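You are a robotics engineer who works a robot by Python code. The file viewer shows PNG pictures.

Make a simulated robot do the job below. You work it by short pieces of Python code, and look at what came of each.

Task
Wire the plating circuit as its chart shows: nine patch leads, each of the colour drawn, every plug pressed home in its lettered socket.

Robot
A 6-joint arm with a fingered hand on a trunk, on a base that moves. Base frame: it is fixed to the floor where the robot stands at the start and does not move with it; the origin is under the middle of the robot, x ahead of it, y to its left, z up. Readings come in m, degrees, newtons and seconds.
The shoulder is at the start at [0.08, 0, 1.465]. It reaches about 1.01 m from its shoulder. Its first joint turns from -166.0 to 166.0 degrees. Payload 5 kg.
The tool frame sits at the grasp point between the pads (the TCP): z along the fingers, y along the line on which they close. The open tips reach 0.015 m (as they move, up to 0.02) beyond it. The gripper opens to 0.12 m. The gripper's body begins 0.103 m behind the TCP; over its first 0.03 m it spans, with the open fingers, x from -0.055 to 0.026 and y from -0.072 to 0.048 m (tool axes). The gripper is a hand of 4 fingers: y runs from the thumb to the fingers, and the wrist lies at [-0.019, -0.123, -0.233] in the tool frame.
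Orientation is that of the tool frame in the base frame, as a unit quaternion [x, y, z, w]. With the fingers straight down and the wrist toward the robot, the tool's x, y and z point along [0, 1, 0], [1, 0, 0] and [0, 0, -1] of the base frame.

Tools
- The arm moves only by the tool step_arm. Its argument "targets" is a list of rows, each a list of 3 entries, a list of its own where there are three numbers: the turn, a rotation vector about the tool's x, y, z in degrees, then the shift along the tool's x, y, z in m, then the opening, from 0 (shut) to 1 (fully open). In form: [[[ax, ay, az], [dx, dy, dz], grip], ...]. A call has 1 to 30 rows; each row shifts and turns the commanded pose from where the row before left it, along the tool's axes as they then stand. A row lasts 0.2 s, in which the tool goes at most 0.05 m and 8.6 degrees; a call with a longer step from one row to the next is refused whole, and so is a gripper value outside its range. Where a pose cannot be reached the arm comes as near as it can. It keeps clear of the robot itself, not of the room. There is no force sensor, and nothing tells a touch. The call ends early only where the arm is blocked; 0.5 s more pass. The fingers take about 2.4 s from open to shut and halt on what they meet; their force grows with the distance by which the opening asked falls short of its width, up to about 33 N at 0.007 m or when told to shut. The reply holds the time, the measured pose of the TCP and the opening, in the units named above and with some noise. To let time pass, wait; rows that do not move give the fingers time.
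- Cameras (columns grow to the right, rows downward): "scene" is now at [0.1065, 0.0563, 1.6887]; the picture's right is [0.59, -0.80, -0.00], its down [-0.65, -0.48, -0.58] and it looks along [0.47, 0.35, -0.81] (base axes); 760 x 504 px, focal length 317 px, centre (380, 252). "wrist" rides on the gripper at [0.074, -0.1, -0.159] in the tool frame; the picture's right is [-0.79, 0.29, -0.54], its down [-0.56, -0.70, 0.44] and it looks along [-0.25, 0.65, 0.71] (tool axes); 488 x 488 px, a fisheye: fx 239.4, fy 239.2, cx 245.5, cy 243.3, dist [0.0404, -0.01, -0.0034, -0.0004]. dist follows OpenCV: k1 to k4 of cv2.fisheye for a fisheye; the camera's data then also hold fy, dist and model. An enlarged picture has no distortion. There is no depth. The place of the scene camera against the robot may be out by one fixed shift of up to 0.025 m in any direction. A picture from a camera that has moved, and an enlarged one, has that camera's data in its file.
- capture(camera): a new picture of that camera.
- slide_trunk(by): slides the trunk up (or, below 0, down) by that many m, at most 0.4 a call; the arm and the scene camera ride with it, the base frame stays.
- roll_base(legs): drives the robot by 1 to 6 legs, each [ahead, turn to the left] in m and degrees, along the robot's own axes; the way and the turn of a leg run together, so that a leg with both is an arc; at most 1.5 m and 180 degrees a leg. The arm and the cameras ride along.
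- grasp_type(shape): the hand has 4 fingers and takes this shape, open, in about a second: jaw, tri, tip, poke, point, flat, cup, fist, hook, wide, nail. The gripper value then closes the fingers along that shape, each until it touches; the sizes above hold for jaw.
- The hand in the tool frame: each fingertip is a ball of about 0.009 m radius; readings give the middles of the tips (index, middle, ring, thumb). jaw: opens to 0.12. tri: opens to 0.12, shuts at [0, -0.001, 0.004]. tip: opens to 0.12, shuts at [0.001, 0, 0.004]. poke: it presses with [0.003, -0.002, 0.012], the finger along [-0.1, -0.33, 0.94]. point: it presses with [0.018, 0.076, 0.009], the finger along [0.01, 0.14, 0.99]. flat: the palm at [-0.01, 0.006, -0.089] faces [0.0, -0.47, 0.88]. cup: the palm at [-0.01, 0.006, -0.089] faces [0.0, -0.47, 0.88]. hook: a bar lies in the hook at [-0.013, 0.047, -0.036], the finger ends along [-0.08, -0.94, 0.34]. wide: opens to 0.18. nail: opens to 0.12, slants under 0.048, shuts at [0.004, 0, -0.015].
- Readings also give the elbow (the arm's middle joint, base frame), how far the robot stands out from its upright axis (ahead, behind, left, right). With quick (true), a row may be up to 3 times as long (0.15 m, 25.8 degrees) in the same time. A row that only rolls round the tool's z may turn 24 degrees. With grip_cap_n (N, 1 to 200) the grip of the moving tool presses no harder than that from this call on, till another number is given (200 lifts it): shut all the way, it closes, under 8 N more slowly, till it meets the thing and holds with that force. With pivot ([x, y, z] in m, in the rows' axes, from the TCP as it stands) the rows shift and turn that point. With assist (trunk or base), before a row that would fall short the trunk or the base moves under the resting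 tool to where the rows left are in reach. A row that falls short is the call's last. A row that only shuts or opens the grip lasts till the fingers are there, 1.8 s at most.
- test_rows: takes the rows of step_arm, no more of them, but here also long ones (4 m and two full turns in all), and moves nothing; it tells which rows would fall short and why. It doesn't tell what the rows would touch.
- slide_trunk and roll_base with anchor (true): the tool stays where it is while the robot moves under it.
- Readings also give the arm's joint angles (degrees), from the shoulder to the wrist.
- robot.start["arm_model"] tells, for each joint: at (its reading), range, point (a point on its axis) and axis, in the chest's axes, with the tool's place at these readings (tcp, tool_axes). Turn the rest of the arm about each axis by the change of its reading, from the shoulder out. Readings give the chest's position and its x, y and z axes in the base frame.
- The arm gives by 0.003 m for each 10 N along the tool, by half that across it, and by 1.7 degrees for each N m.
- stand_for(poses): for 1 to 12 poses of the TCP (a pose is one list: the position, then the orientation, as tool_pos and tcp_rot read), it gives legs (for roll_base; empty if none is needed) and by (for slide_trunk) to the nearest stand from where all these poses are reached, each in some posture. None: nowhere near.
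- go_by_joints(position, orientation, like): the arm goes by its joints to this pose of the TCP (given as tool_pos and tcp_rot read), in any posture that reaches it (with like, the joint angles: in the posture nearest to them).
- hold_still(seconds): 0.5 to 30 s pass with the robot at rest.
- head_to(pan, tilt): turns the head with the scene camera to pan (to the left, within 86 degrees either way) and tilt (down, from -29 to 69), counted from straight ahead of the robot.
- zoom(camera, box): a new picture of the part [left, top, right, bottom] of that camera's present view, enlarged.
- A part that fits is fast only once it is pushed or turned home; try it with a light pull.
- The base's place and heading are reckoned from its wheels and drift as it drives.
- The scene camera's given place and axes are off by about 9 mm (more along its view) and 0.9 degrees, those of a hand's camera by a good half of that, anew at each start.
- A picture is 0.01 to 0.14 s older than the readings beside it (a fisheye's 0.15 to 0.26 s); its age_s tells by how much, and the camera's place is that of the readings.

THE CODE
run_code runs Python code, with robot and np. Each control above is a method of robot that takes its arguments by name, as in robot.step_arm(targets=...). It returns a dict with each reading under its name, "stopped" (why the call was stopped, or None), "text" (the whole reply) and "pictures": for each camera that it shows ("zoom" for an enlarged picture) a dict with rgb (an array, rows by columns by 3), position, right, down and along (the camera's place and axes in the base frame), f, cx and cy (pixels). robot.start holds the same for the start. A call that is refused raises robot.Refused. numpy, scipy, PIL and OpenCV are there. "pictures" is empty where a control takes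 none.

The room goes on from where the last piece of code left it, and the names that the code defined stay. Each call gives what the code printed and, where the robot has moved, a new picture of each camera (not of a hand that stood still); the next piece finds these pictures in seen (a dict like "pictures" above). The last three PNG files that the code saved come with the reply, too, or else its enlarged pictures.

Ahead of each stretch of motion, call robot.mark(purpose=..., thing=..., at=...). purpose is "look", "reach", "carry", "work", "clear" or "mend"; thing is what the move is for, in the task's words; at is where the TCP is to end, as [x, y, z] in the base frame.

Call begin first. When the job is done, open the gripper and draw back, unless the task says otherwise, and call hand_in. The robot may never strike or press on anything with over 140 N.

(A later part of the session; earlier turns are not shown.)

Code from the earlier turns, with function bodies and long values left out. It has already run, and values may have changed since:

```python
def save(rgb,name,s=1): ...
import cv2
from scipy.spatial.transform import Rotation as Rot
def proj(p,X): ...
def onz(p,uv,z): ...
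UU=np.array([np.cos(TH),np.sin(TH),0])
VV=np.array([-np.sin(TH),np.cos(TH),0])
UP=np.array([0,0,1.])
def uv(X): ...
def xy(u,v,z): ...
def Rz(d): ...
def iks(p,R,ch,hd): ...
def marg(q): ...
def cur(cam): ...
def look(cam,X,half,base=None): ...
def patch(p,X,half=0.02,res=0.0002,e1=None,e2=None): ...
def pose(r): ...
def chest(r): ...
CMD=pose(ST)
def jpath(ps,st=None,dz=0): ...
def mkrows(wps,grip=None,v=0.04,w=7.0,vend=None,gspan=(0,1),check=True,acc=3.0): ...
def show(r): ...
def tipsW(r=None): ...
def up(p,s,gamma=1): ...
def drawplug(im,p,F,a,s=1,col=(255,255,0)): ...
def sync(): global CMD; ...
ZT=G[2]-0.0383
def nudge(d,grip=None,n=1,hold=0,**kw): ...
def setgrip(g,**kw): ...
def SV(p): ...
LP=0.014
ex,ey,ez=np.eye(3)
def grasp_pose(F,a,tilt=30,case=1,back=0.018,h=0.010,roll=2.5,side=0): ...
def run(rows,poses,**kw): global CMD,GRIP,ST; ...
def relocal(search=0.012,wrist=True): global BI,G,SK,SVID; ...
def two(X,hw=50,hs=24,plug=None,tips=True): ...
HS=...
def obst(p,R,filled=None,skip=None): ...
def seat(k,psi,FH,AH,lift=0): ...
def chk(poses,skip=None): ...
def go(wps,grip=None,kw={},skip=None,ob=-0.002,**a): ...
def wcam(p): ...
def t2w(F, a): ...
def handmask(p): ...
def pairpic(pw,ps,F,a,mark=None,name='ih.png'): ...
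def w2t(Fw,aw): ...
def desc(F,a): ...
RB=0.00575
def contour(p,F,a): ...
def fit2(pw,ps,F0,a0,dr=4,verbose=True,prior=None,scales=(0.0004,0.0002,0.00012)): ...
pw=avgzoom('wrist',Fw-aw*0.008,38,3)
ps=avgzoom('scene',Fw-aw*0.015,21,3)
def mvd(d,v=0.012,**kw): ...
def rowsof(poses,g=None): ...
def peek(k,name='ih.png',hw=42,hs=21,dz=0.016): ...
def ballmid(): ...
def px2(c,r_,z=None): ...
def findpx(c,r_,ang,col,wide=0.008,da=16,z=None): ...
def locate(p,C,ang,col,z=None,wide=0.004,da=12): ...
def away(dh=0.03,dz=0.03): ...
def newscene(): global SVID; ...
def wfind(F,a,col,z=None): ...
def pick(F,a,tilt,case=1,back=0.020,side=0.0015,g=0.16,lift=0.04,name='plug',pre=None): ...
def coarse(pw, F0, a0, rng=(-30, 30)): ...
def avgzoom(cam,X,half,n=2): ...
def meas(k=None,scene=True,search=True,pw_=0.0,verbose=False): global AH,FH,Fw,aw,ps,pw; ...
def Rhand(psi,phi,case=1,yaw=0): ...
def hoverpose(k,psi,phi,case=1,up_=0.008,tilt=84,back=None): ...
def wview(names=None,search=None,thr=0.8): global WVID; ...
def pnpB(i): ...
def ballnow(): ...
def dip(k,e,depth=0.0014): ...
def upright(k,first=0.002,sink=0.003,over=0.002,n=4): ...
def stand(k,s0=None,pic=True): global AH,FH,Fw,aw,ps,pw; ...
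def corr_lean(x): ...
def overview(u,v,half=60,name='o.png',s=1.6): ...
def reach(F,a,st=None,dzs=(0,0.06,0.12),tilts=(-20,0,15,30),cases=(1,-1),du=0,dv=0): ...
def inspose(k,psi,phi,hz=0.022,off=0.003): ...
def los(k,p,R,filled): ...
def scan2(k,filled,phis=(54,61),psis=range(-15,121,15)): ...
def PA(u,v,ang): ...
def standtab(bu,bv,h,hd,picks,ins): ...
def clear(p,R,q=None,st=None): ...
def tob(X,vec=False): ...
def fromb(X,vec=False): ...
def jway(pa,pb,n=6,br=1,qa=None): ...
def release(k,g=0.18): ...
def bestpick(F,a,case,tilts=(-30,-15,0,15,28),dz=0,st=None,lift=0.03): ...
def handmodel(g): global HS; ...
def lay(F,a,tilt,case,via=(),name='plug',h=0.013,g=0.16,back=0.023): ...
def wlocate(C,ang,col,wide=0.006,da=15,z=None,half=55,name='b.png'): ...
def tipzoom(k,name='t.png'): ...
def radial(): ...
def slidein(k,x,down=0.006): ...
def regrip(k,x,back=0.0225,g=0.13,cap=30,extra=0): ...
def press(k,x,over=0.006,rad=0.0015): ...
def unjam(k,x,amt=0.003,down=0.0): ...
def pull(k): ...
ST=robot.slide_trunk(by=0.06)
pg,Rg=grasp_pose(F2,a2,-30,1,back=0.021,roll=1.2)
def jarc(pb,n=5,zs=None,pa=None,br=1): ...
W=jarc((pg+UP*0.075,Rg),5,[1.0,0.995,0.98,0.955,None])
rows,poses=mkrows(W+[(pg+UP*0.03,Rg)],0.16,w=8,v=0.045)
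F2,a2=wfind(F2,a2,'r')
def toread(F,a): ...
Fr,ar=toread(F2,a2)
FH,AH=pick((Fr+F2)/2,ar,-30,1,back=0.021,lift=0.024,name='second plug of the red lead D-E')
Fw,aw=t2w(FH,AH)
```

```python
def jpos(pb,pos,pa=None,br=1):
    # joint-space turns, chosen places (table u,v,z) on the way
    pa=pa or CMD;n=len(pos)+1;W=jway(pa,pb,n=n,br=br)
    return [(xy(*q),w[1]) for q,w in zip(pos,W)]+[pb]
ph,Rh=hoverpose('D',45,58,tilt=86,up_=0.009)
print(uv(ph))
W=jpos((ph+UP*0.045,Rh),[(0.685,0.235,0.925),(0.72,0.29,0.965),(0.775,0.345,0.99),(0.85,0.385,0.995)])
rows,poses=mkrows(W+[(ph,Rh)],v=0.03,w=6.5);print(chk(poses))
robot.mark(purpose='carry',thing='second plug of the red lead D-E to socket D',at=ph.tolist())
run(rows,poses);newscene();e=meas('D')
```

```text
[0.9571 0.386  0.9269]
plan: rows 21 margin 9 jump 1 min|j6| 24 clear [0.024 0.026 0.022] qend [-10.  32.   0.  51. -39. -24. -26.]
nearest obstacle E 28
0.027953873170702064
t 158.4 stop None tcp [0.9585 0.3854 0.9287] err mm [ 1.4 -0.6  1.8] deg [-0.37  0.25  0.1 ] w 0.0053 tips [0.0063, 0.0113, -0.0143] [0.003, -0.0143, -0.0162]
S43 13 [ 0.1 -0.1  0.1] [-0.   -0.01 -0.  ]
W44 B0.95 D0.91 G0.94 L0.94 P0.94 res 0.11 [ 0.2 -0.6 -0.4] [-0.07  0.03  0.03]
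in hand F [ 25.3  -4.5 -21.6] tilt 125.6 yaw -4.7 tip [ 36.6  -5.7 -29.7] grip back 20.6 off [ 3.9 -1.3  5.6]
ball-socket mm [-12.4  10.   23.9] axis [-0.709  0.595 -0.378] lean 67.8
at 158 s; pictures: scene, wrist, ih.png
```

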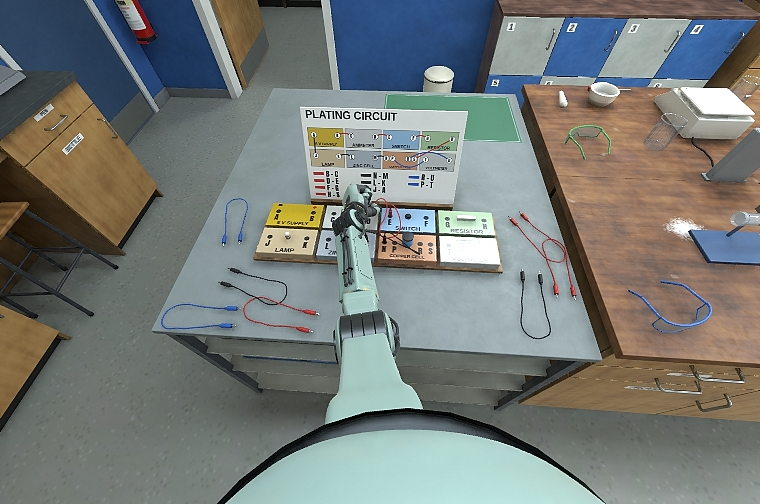

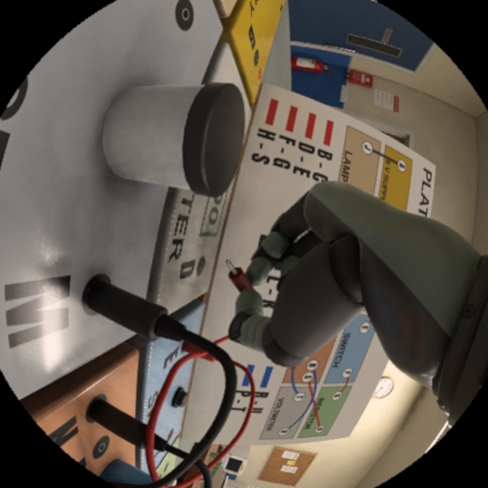

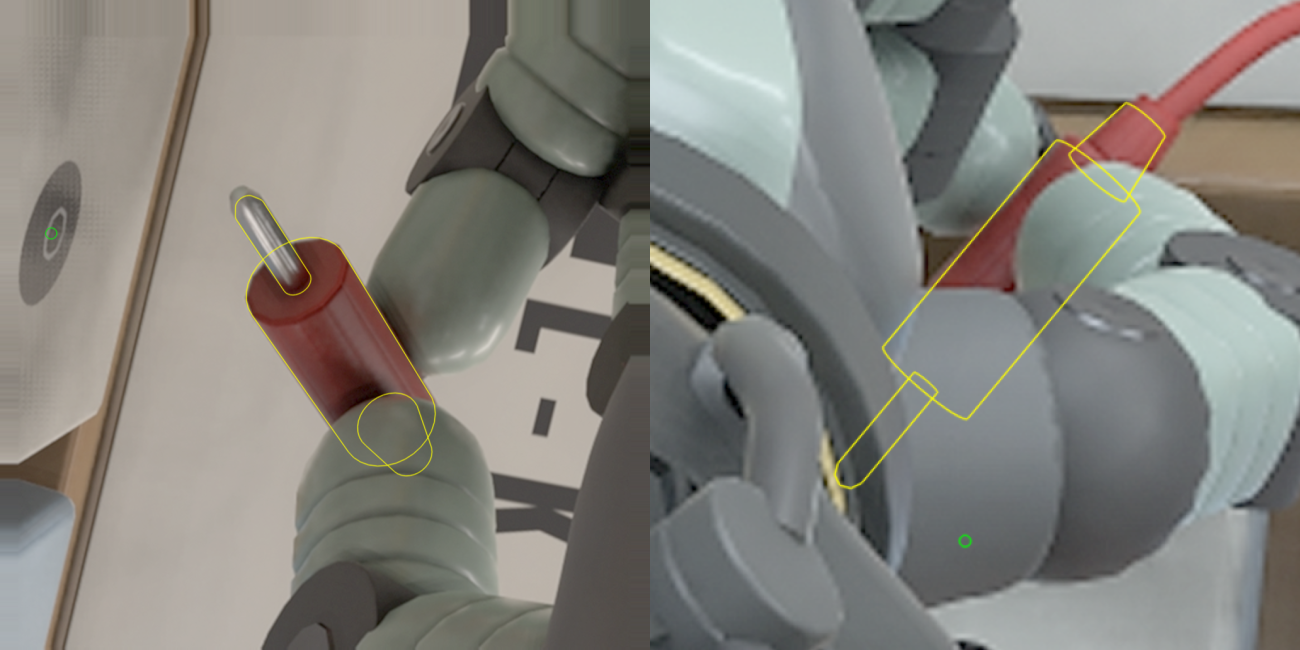

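```python
ZC=fromb(xy(0.002,0.095,0));print(uv(ZC))
def cyl(im,p,C,r,z,col,s):
    P=[proj(p,C+UP*z+r*(np.cos(t)*UU+np.sin(t)*VV)) for t in np.linspace(0,2*np.pi,60)]
    cv2.polylines(im,[(np.array(P)*s).round().astype(np.int32)],False,col,1)
ims=[]
for cam,h_ in (('wrist',100),('scene',24)):
    try:
        p=avgzoom(cam,ZC+UP*0.018,h_,1);s=800/p['rgb'].shape[0];im=up(p,s,.7)
        cyl(im,p,ZC,0.018,0.035,(255,255,0),s);cyl(im,p,ZC,0.017,0.0,(0,255,255),s);cyl(im,p,ZC,0.018,0.029,(255,0,255),s);ims.append(im[:,:800])
    except Exception as ex:print(ex)
save(np.hstack(ims),'o.png')
T=np.array(ST['fingertips']);mid=(T[0]+T[3])/2;ballH=FH+AH*(LP-0.0017);print(mid,ballH,np.linalg.norm(ballH-mid))
for psi in (75,85,95,105):
  for phi in (62,68,74):
    R=Rhand(psi,phi);h=-R[:,2].copy();h[2]=0;h/=np.linalg.norm(h)
    B=ZC-h*(0.018+0.0017)+UP*0.027;p=B-R@ballH;o=obst(p,R);q=jpath([(p,R)])[0]
    print(psi,phi,{k:round(v*1000) for k,v in o.items() if v<0.03},np.round(clear(p,R),3),round(marg(q)))
```

```text
[0.8289 0.4633 0.8895]
[ 0.0046 -0.0015 -0.0152] [ 0.0352 -0.0055 -0.0287] 0.033653606919765024
75 62 {'zinc': 23, 'M': 13} [0.039 0.114 0.038] 34
75 68 {'zinc': 23, 'M': 12} [0.041 0.116 0.041] 33
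75 74 {'zinc': 22, 'M': 12} [0.043 0.119 0.043] 31
85 62 {'zinc': 23, 'M': 16} [0.039 0.119 0.038] 36
85 68 {'zinc': 23, 'M': 15} [0.041 0.121 0.041] 34
85 74 {'zinc': 22, 'M': 13} [0.043 0.124 0.043] 33
95 62 {'zinc': 23, 'M': 20} [0.039 0.12  0.038] 39
95 68 {'zinc': 23, 'M': 17} [0.041 0.123 0.041] 38
95 74 {'zinc': 22, 'M': 15} [0.043 0.126 0.043] 36
105 62 {'zinc': 23, 'M': 22} [0.039 0.116 0.038] 44
105 68 {'zinc': 23, 'M': 18} [0.033 0.118 0.041] 42
105 74 {'zinc': 22, 'M': 14} [0.024 0.121 0.043] 40
at 158 s; pictures: o.png
```

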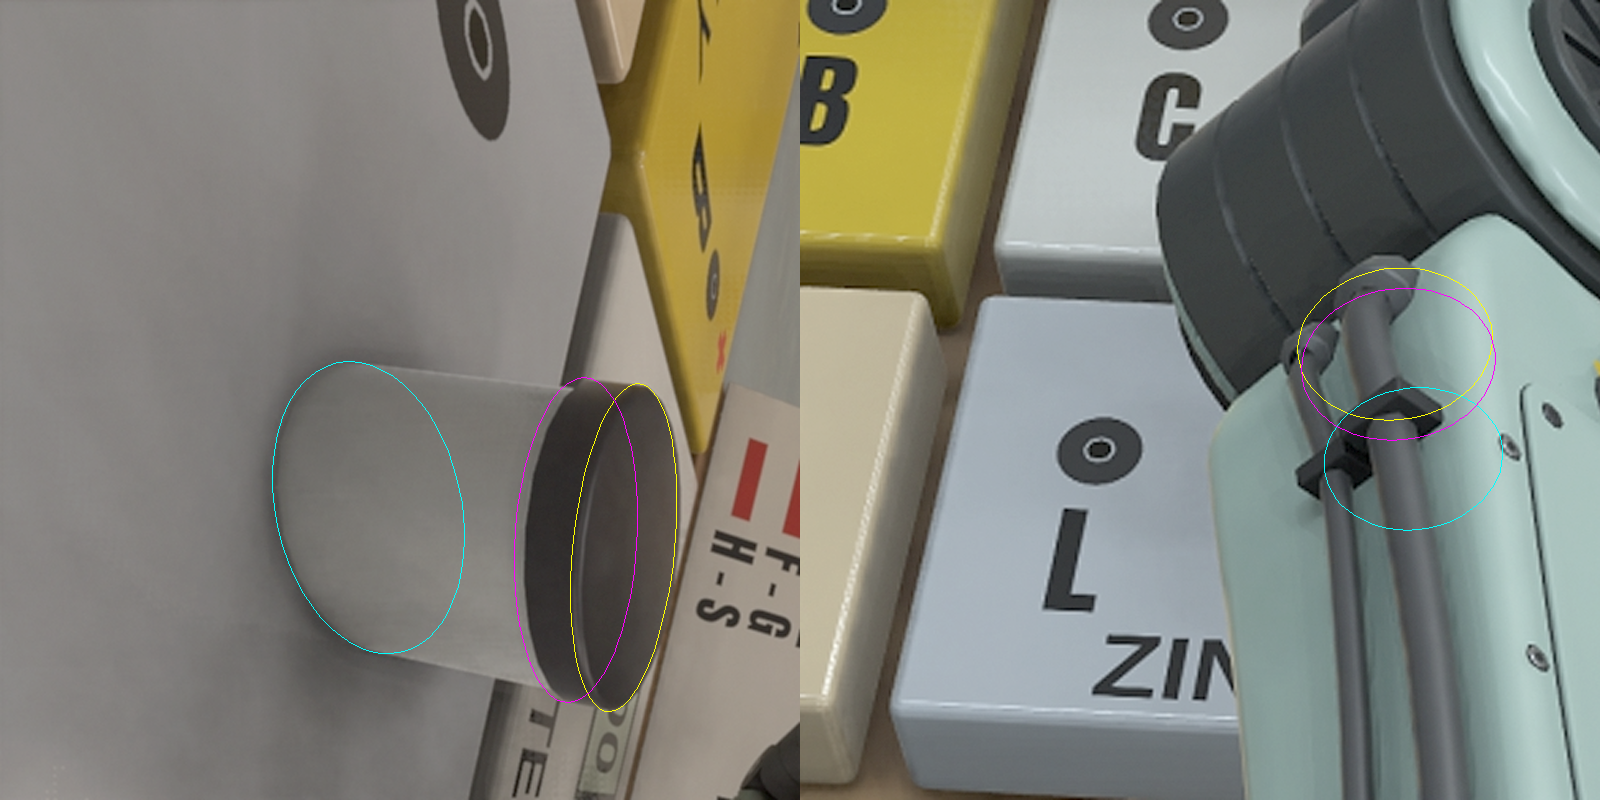

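```python
def capswing(C,psi,tilt_to=80,phi0=72,phi1=62,hz=0.025,gap=0.003,via=None,name='plug'):
    T=np.array(ST['fingertips']);mid=(T[0]+T[3])/2;ballH=FH+AH*(LP-0.0017);t0=np.degrees(np.arctan2(AH[0],AH[2]))
    R0=Rhand(psi,phi0);h=-R0[:,2].copy();h[2]=0;h/=np.linalg.norm(h)
    B=C-h*(0.017+0.0017)+UP*hz;W=[]
    for s in np.linspace(0,1,4):
        R=Rhand(psi,phi0+(phi1-phi0)*s);b=mid+Rot.from_rotvec(ey*np.radians(tilt_to-t0)*s).as_matrix()@(ballH-mid)
        W.append((B-R@b+h*(0.002*s)-UP*0.0015*s,R))
    return (W[0][0]-h*gap,R0),W[1:],h
pre,W,h=capswing(ZC,80)
robot.mark(purpose='mend',thing='swing the red plug upright in the pinch against the zinc cell wall',at=W[-1][0].tolist())
go([(pre[0]-h*0.02+UP*0.008,pre[1]),pre],v=0.025,w=7)
e=meas();B=Fw+aw*(LP-0.0017)-ZC;print('ball from cell centre: toward wrist %.1f side %.1f height %.1f'%(B@h*1000,B@np.cross(UP,h)*1000,B[2]*1000))
```

```text
plan: rows 15 margin 27 jump 4 min|j6| 15 clear [0.033 0.026 0.032] qend [  -5.   16.    0.   69.   62.  -22. -144.]
nearest obstacle M 12
t 161.8 stop None tcp [0.8899 0.4562 0.9389] err mm [ 1.  -2.1 -0.2] deg [-0.02 -0.03  0.31] w 0.0053 tips [0.0063, 0.0113, -0.0143] [0.003, -0.0143, -0.0162]
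W45 B0.90 J0.87 K0.88 L0.83 P0.93 res 0.08 [0.4 1.1 1.4] [0.   0.06 0.02]
in hand F [ 25.7  -5.7 -22.7] tilt 122.3 yaw -1.6 tip [ 37.6  -6.  -30.2] grip back 21.9 off [ 2.6 -3.6  4.3]
ball from cell centre: toward wrist -22.4 side 0.5 height 25.3
at 162 s; pictures: scene, wrist, ih.png
```

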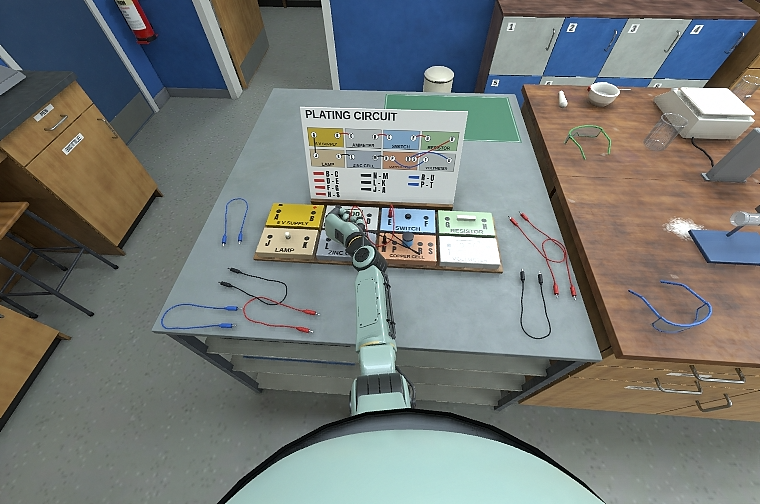

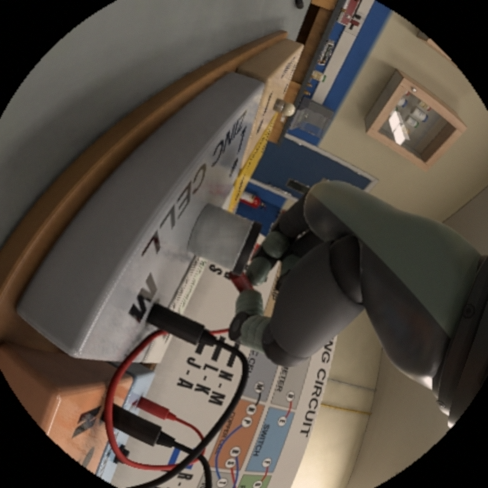

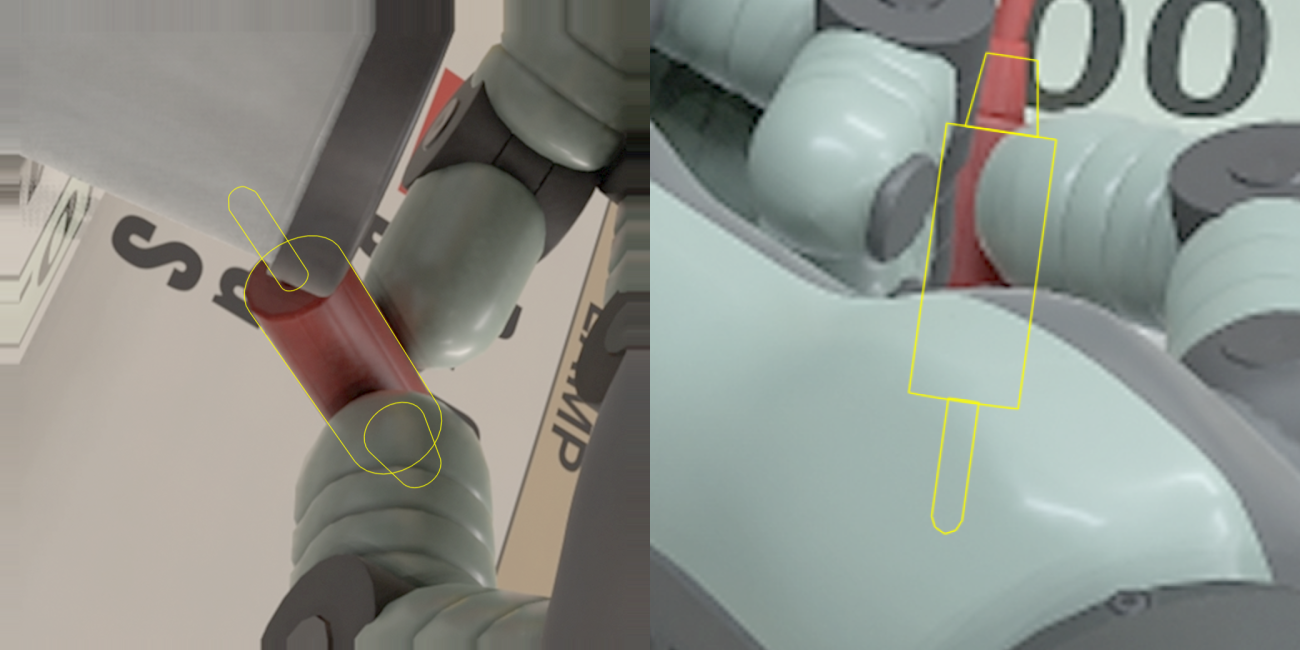

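```python
poses=[(pre[0]+h*0.004,pre[1])]+[(p_+h*0.001,R_) for p_,R_ in W]
print(chk(poses));run(rowsof(poses),poses)
T=np.array(ST['fingertips']);mid=(T[0]+T[3])/2;Rr=Rot.from_rotvec(ey*np.radians(-42)).as_matrix()
FH=mid+Rr@(np.array([25.3,-4.5,-21.6])/1000-mid);AH=Rr@np.array([np.sin(np.radians(125)),-0.07,np.cos(np.radians(125))]);AH/=np.linalg.norm(AH)
e=meas()
```

```text
nearest obstacle M 11
0.011305579242271793
t 163.0 stop None tcp [0.8653 0.4611 0.9424] err mm [ 1.  -1.6 -0.7] deg [-0.1  -0.11  0.05] w 0.0002 tips [0.0055, 0.0071, -0.0136] [0.0021, -0.0095, -0.0159]
W46 A0.92 B0.94 J0.93 K0.94 L0.92 res 0.02 [ 1.1 -0.6  0.2] [-0.03  0.25  0.07]
in hand F [ 20.1  -3.4 -18.7] tilt 110.5 yaw -0.4 tip [ 33.3  -3.5 -23.6] grip back 16.7 off [ 0.7 -2.1  1.9]
at 163 s; pictures: scene, wrist, ih.png
```

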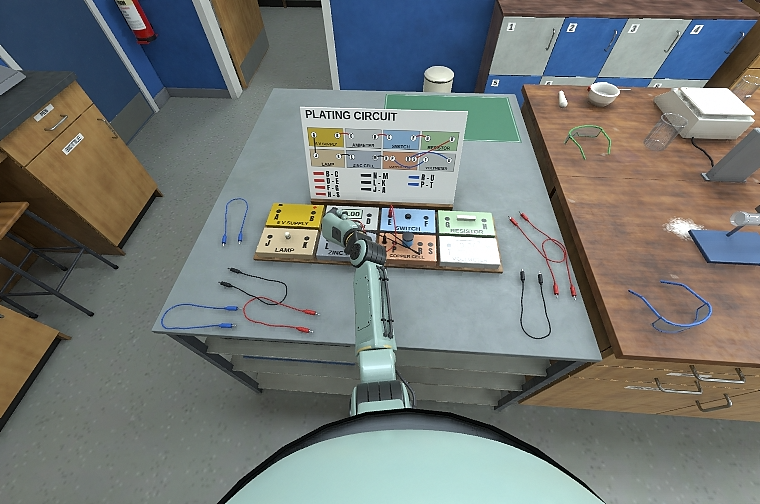

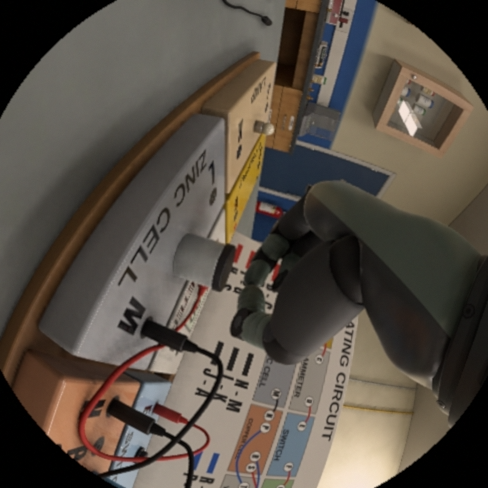

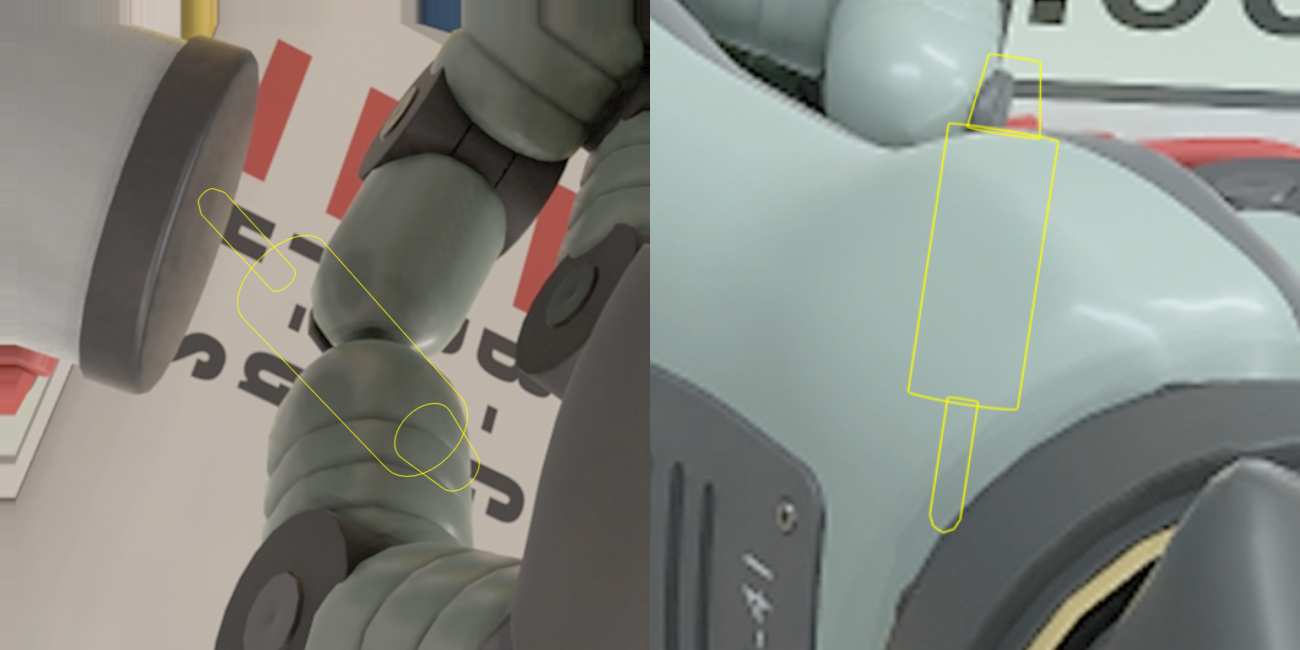

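```python
X=xy(0.885,0.45,0.895)
two(X,hw=70,hs=40,tips=False)
```

```text
at 163 s; pictures: two.png
```

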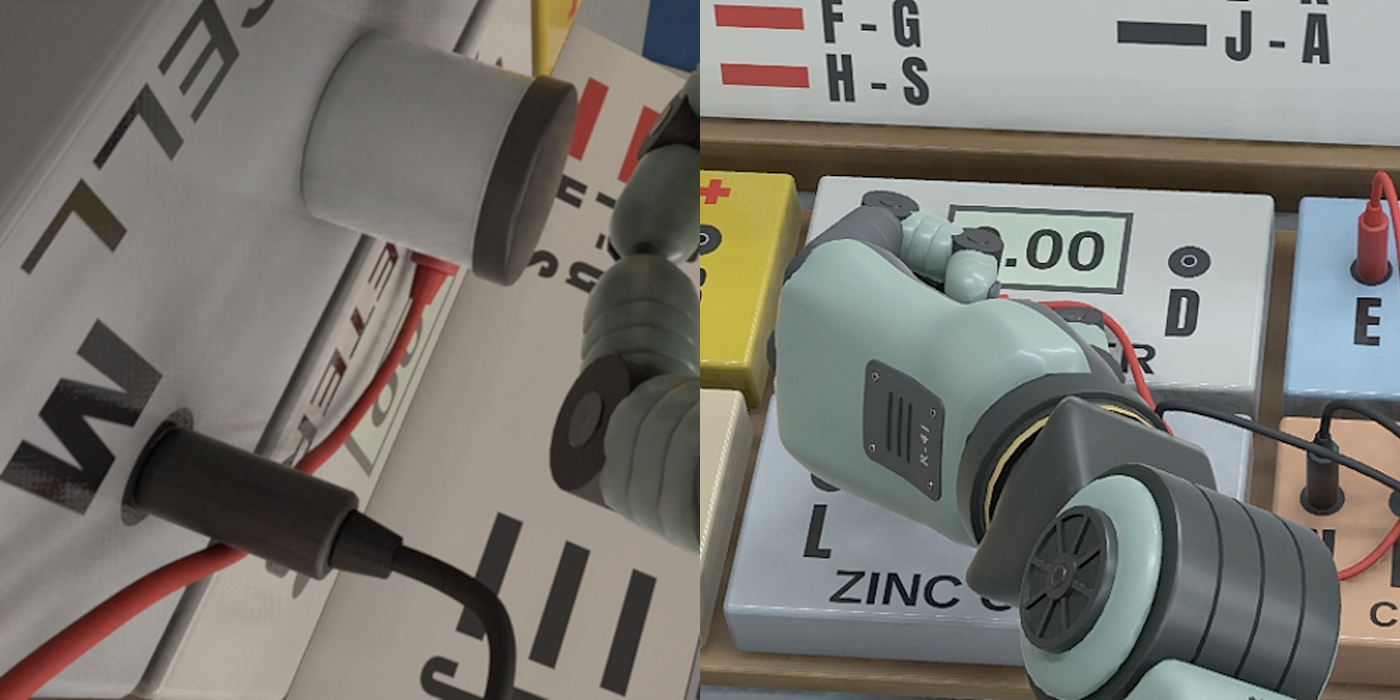

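```python
ZM=SK['D'][2];print(ZM)
def px_two(cam,X,h,c,r_):
    f_=wcam if cam=='wrist' else SV
    p=f_(look(cam,X,h,f_(cur(cam))));s=700/p['rgb'].shape[0];w=p['rgb'].shape[1]*s
    return p,((c+(w-700)//2)/s,r_/s)
pw_,a_=px_two('wrist',X,70,436,266);ps_,b_=px_two('scene',X,40,1003-700,303)
print(uv(onz(pw_,a_,ZM+RB)),uv(onz(ps_,b_,ZM+RB)))
Cr=onz(ps_,b_,ZM+RB)
def gp2(F,a,tilt,z0,case=1,back=0.021,roll=1.2,h=0.0088,side=0):
    p,R=grasp_pose(F,a,tilt,case,back=back,roll=roll,h=h,side=side);return p+UP*(z0-ZT),R
handmodel(0.14)
for ang in (85,100,115):
    a=PA(0,0,ang)[1];F=Cr+a*0.028
    for t in (-15,0,15,28):
        p,R=gp2(F,a,t,ZM);o=obst(p,R);s=iks(p,R,*chest(ST))
        print(ang,t,{k:round(v*1000) for k,v in o.items() if v<0.02},np.round(clear(p,R),3),[(round(marg(q)),q.round()) for q in s][1:] )
print(np.round(ST['joint angles']))
```

```text
0.8894513862149075
[0.9075 0.4693 0.8952] [0.907  0.4706 0.8952]
85 -15 {'zinc': 5} [ 0.001  0.033 -0.001] [(26, array([-17.,  48.,   0.,  28., -35., -50.,  37.]))]
85 0 {'zinc': 1} [ 0.001  0.033 -0.001] [(41, array([-12.,  41.,   0.,  43., -17., -48.,  27.]))]
85 15 {'zinc': -3} [ 0.001  0.034 -0.001] [(45, array([ -7.,  37.,   0.,  47.,   3., -43.,  19.]))]
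85 28 {'zinc': -7} [ 0.001  0.034 -0.001] [(43, array([ -3.,  36.,   0.,  45.,  23., -39.,   9.]))]
100 -15 {'zinc': -5} [ 0.001  0.038 -0.001] [(39, array([-14.,  41.,   0.,  41., -22., -47.,  12.]))]
100 0 {'zinc': -6} [ 0.001  0.036 -0.001] [(42, array([ -9.,  40.,   0.,  44.,  -2., -46.,   3.]))]
100 15 {'zinc': -5} [ 0.001  0.035 -0.001] [(38, array([ -4.,  41.,   0.,  40.,  20., -44.,  -8.]))]
100 28 {'zinc': -3} [ 0.001  0.034 -0.001] [(25, array([  0.,  45.,   0.,  27.,  42., -41., -22.]))]
115 -15 {'zinc': -5} [ 0.001  0.046 -0.001] [(44, array([-11.,  39.,   0.,  46.,  -7., -44., -13.]))]
115 0 {'zinc': -2} [ 0.001  0.039 -0.001] [(38, array([ -6.,  42.,   0.,  40.,  14., -46., -22.]))]
115 15 {'zinc': 2} [ 0.001  0.031 -0.001] []
115 28 {'zinc': 3} [ 0.001  0.025 -0.001] []
[  -5.   15.    0.   78.   40.  -33. -116.]
at 163 s; pictures: 1466_zoom.png, 1468_zoom.png
```

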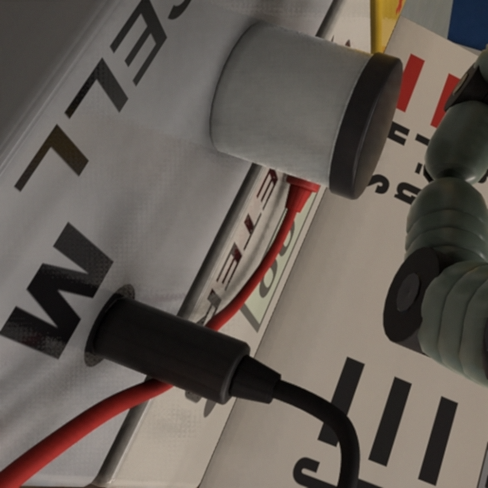

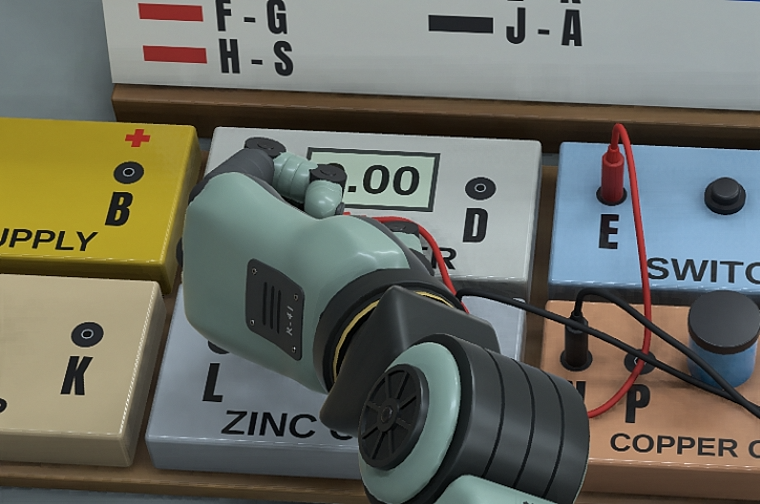

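```python
a=PA(0,0,95)[1];F=Cr+a*0.028
pg,Rg=gp2(F,a,15,ZM)
robot.mark(purpose='mend',thing='pick up the red plug that slipped onto the ammeter',at=pg.tolist())
W=jpos((pg+UP*0.05,Rg),[(0.878,0.465,0.965),(0.895,0.47,0.962)])
go(W,0.14,w=8,v=0.03);sync();newscene();wview()
F2,a2=wlocate(F-a*0.014,95,'r',0.008,25,z=ZM+RB,half=45)
```

```text
plan: rows 16 margin 31 jump 1 min|j6| 33 clear [0.048 0.034 0.047] qend [ -5.  38.   0.  55.  12. -53.   4.]
nearest obstacle M 12
t 166.5 stop None tcp [0.9077 0.4771 0.9311] err mm [ 0.6 -1.2 -0.6] deg [0.04 0.28 0.2 ] w 0.0148 tips [0.0049, 0.0169, -0.0146] [0.0031, -0.0186, -0.0161]
S47 13 [ 0.  0. -0.] [ 0. -0. -0.]
W48 A0.97 B0.97 C0.97 J0.97 K0.98 L0.93 T0.87 res 0.10 [ 0.1 -0.  -0.7] [ 0.21 -0.   -0.44]
plug [0.8976 0.4943 0.8952] ang 103.6 score 25.9 shift [-4.8 -3.9  0. ]
at 167 s; pictures: scene, wrist, b.png
```

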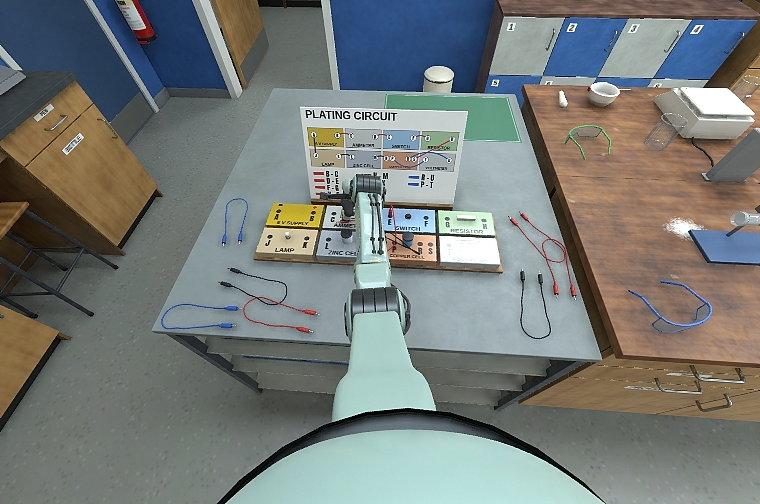

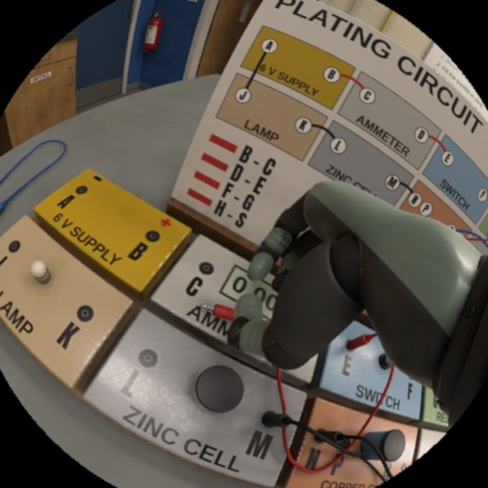

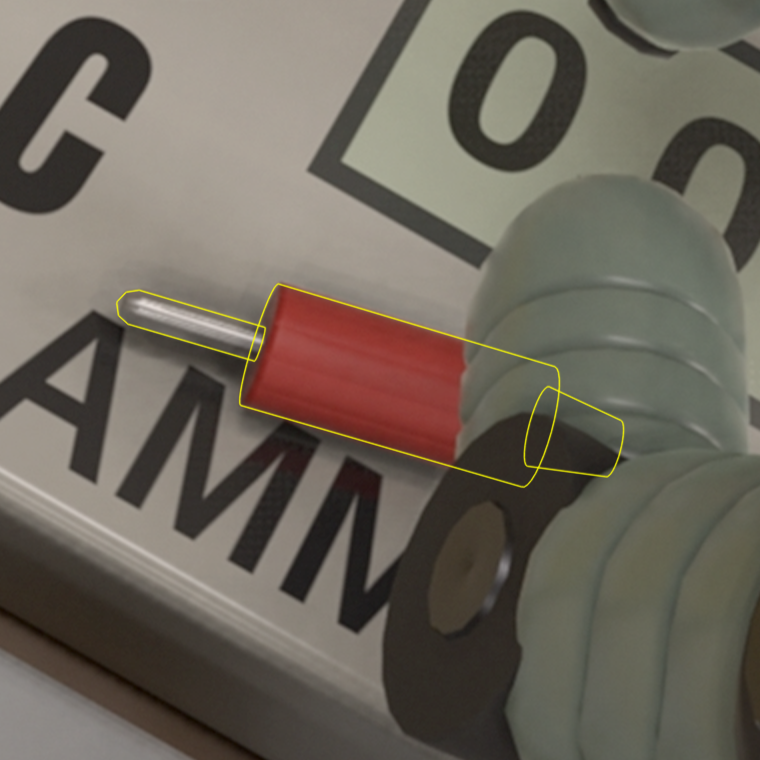

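```python
Fr,ar=toread(F2,a2)
handmodel(0.13);ch,hd=chest(ST);Pn=F2-a2*0.021
for dy in (0,8,16,22):
    for t in (10,20,28):
        a=Rz(dy)@a2;p,R=gp2(Pn+a*0.021,a,t,ZM,side=0.002);o=obst(p,R)
        m=[iks(p,R,ch+dz*UP,hd) for dz in (0,-0.06,-0.1)]
        print(dy,t,{k:round(v*1000,1) for k,v in o.items() if v<0.02},np.round(clear(p,R),3),[round(marg(s[1])) if s else None for s in m])
```

```text
reading frame shift [-0.5  1.  -1.5]
0 10 {'zinc': np.float64(-4.4)} [ 0.001  0.038 -0.001] [39, 53, 52]
0 20 {'zinc': np.float64(-2.5)} [ 0.001  0.037 -0.001] [31, 48, 53]
0 28 {'zinc': np.float64(-1.8)} [ 0.001  0.036 -0.001] [None, 43, 51]
8 10 {'zinc': np.float64(0.3)} [ 0.001  0.035 -0.001] [32, 48, 51]
8 20 {'zinc': np.float64(1.5)} [ 0.001  0.031 -0.001] [None, 40, 49]
8 28 {'zinc': np.float64(2.0)} [ 0.001  0.028 -0.001] [None, 30, 42]
16 10 {'zinc': np.float64(5.7)} [ 0.001  0.03  -0.001] [None, 42, 50]
16 20 {'zinc': np.float64(6.6)} [ 0.001  0.024 -0.001] [None, 28, 40]
16 28 {'zinc': np.float64(7.2)} [ 0.001  0.021 -0.001] [None, None, 27]
22 10 {'zinc': np.float64(10.0)} [ 0.001  0.026 -0.001] [None, 35, 45]
22 20 {'zinc': np.float64(11.0)} [ 0.001  0.02  -0.001] [None, None, 30]
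22 28 {'zinc': np.float64(11.7)} [ 0.001  0.015 -0.001] [None, None, None]
at 167 s; pictures: none, as the robot has not moved
```

```python
ST=robot.slide_trunk(by=-0.07,anchor=True);show(ST);sync();newscene();wview()
F2,a2=wfind(F2,a2,'r',z=ZM+RB);Fr,ar=toread(F2,a2)
def pick2(F,a,tilt,z0,dy=0,case=1,back=0.021,side=0.0015,g=0.16,lift=0.024,name='plug',purpose='reach',pre=None):
    Pn=F-a*back;a_=Rz(dy)@a;pg,Rg=gp2(Pn+a_*back,a_,tilt,z0,case,back=back,side=side)
    robot.mark(purpose=purpose,thing=name,at=pg.tolist())
    go((pre or [])+[(pg+UP*0.028,Rg),(pg,Rg)],g,v=0.02,check=False,gspan=(0,.3))
    T=tipsW()[[0,3]];print('tips above surface',((T[:,2]-z0)*1000).round(1),'mid-plug',(uv(T.mean(0)-Pn)*1000).round(1))
    if (T[:,2]-z0).min()>0.014:raise Exception('hand held up')
    setgrip(0,grip_cap_n=5)
    robot.mark(purpose='carry',thing=name,at=(pg+UP*lift).tolist())
    r=nudge([0,0,lift],n=int(round(lift/0.008)));T=np.array(r['fingertips']);print('tip gap %.1f'%(1000*np.linalg.norm(T[0]-T[3])));sync();handmodel(0)
    t=np.radians(90-tilt);A=np.array([case*np.sin(t),0,np.cos(t)]);mid=(T[0]+T[3])/2
    return mid+np.array([0,-0.002,0])+A*(back-0.001)+np.array([-case*A[2],0,abs(A[0])])*0.0055,A
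FH,AH=pick2((F2+Fr)/2,a2,20,ZM,dy=11,side=0.002,g=0.14,lift=0.032,name='pick up the red plug that slipped onto the ammeter',purpose='mend')
e=meas(scene=False)
```

```text
t 168.2 stop None tcp [0.908  0.477  0.9314] err mm [ 0.3 -0.1  0.3] deg [-0.03 -0.08 -0.26] w 0.0148 tips [0.0049, 0.0169, -0.0146] [0.0031, -0.0186, -0.0161]
S49 13 [-0.1  0.1  0.1] [ 0.01  0.   -0.  ]
W50 A0.97 B0.98 C0.97 J0.98 K0.97 L0.92 T0.87 res 0.12 [ 0.3 -0.3  0.1] [ 0.04 -0.01  0.12]
wrist fit shift [-0.1  0.1  0. ] dang -0.1 score 26.2
reading frame shift [-0.7  0.7 -0.7]
plan: rows 7 margin 39 jump 1 min|j6| 59 clear [ 0.001  0.029 -0.001] qend [  0.  46.   0.  41.  34. -59. -25.]
nearest obstacle zinc 3
t 170.0 stop None tcp [0.9047 0.4776 0.8841] err mm [0.9 0.2 2.3] deg [-0.06  0.35  0.24] w 0.0155 tips [0.0049, 0.0169, -0.0146] [0.0026, -0.0184, -0.0173]
tips above surface [10.4 11.4] mid-plug [2.4 1.  5.1]
t 171.1 stop None tcp [0.9047 0.4776 0.8836] err mm [0.9 0.2 1.8] deg [0.14 0.25 0.27] w 0.0083 tips [0.0052, 0.0115, -0.0153] [0.0035, -0.0151, -0.0165]
t 172.3 stop None tcp [0.9036 0.4779 0.9158] err mm [-0.2  0.4  2. ] deg [-0.13  0.24  0.33] w 0.0058 tips [0.0053, 0.01, -0.0134] [0.0035, -0.0151, -0.0165]
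tip gap 25.4
W51 A0.97 B0.97 C0.97 F0.97 J0.97 K0.97 L0.96 res 0.07 [ 0.7 -0.2  0.5] [-0.04  0.05  0.04]
in hand F [20.9 -2.7 -4.6] tilt 73.0 yaw -0.9 tip [34.3 -2.9 -0.5] grip back 18.8 off [-1.5  0.1  4.8]
at 172 s; pictures: scene, wrist, b.png, ih.png
```

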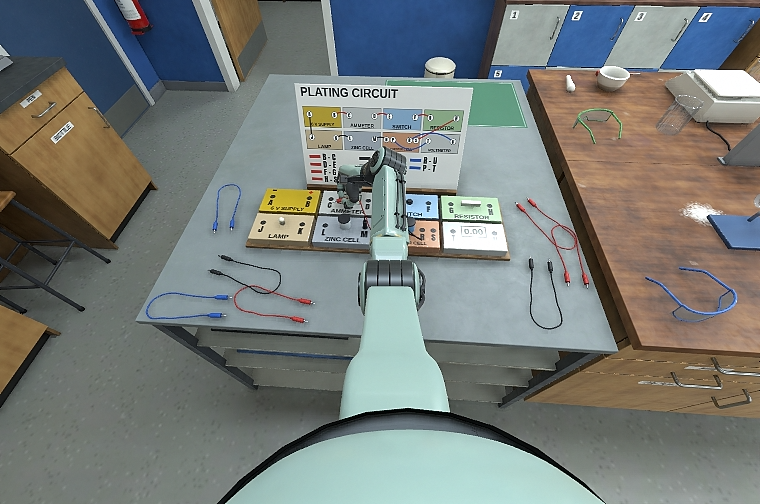

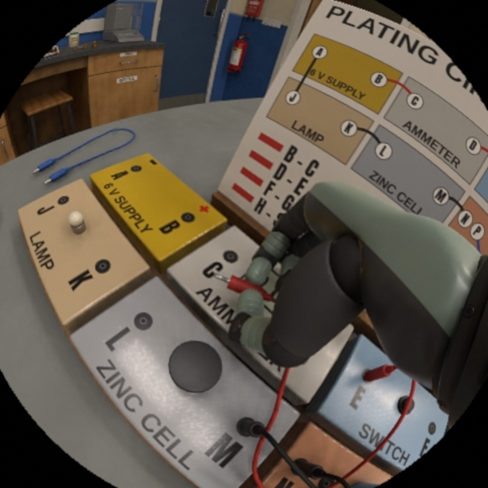

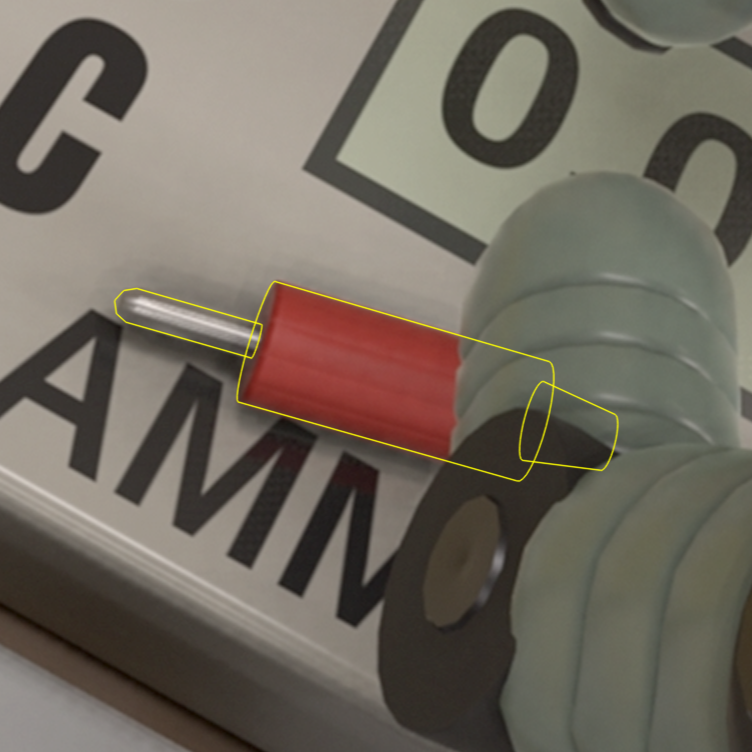

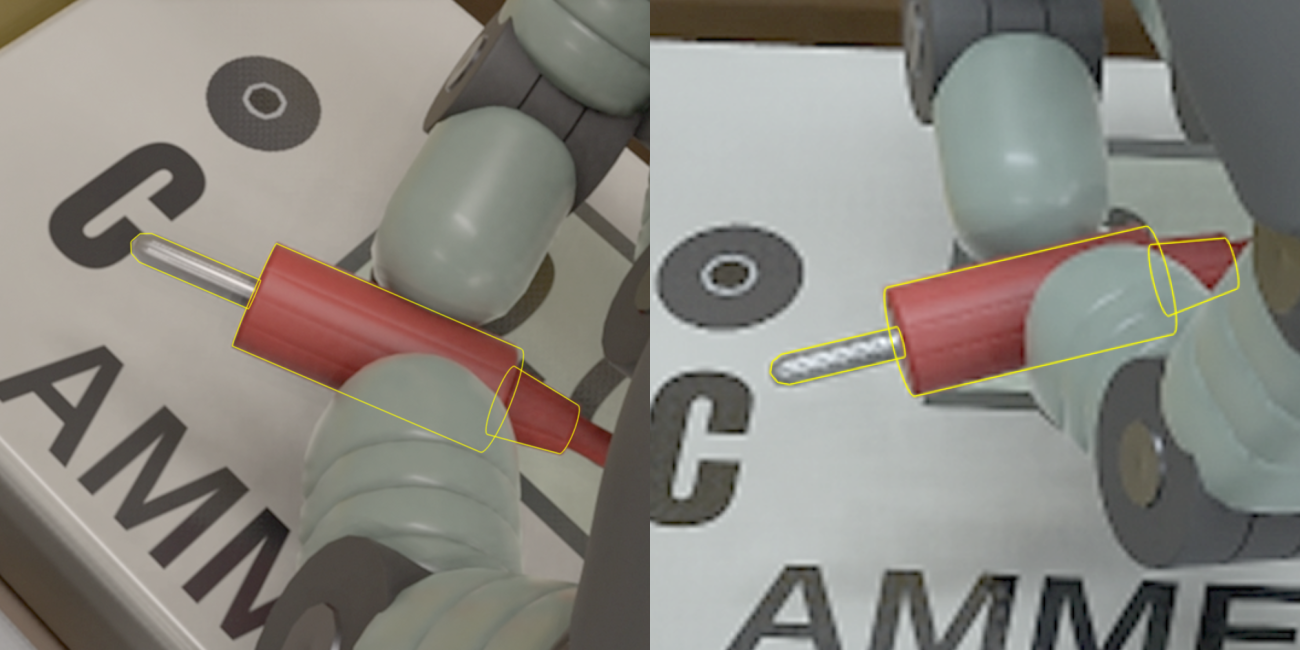

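```python
ph,Rh=hoverpose('D',45,58,tilt=78,up_=0.009)
W=jpos((ph+UP*0.018,Rh),[(0.915,0.458,0.945),(0.935,0.425,0.95)])
rows,poses=mkrows(W+[(ph,Rh)],v=0.025,w=7);print(chk(poses))
robot.mark(purpose='carry',thing='second plug of the red lead D-E to socket D',at=ph.tolist())
run(rows,poses);e=meas('D')
```

```text
plan: rows 15 margin 46 jump 0 min|j6| 35 clear [0.033 0.029 0.032] qend [-10.  30.   0.  66. -27. -35. -39.]
nearest obstacle zinc 13
0.012529496639431571
t 175.6 stop None tcp [0.9557 0.3907 0.9264] err mm [ 1.8 -0.4 -0.9] deg [-0.04 -0.16 -0.29] w 0.0058 tips [0.0053, 0.01, -0.0134] [0.0035, -0.0151, -0.0165]
W52 B0.93 D0.88 G0.88 L0.93 res 0.06 [ 2.   0.3 -1. ] [-0.1   0.16 -0.04]
in hand F [21.6 -3.1 -5.5] tilt 73.7 yaw 0.2 tip [35.  -3.1 -1.6] grip back 19.1 off [-1.2 -0.6  4.1]
ball-socket mm [ 1.4  0.8 11.2] axis [-0.189  0.188 -0.964] lean 15.5
at 176 s; pictures: scene, wrist, ih.png
```

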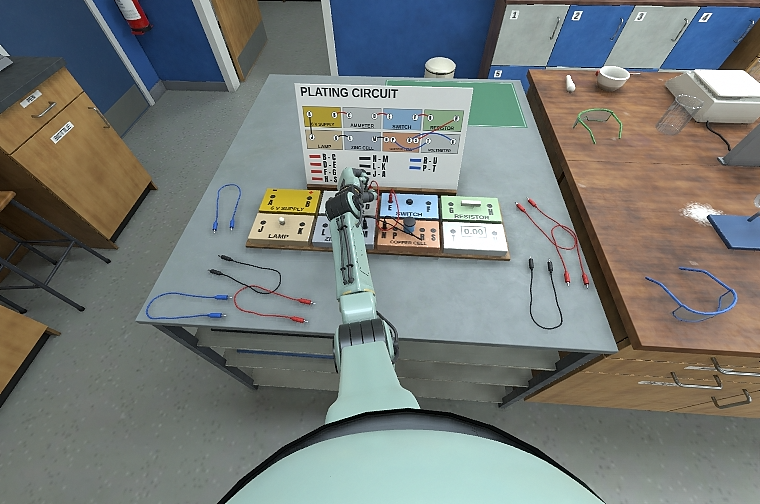

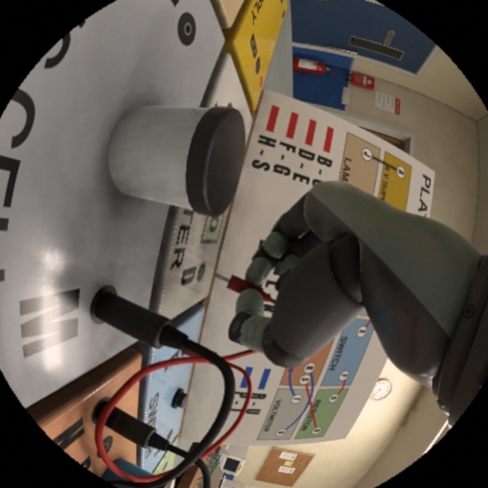

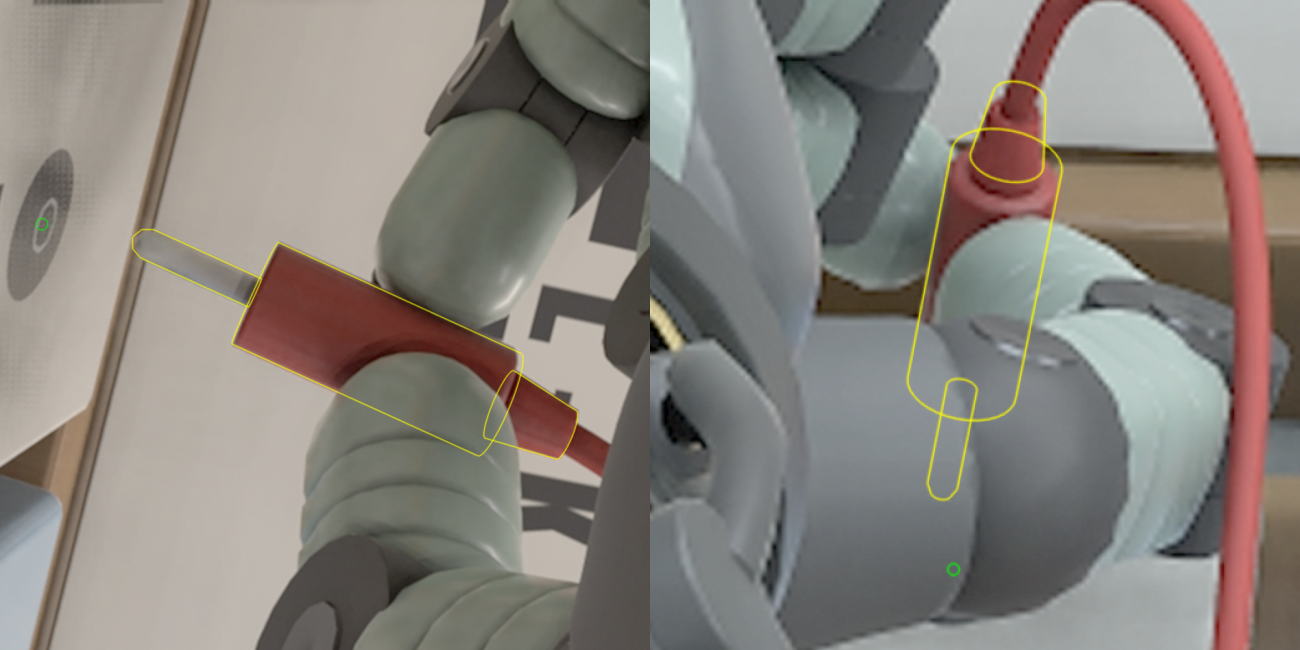

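```python
def depthsheet(ds=(-3,-2,-1,0),name='o.png'):
    d=Fw-pw['position'];d/=np.linalg.norm(d);ims=[]
    for x in ds:
        s=2;im=up(ps,s,.6);drawplug(im,ps,Fw+d*x/1000,aw,s);q=dict(ps);q.update(rgb=im,f=ps['f']*s,cx=ps['cx']*s,cy=ps['cy']*s)
        Y=Fw-aw*0.018;v=Y-ps['position'];v/=np.linalg.norm(v);e1=np.cross(v,UP);e1/=np.linalg.norm(e1);ims.append(patch(q,Y,0.022,0.00008,e1,np.cross(v,e1))[:,100:450])
    save(np.hstack(ims),name);return d
d=depthsheet();print(uv(d))
```

```text
[ 0.9554 -0.2261 -0.1898]
at 176 s; pictures: o.png
```

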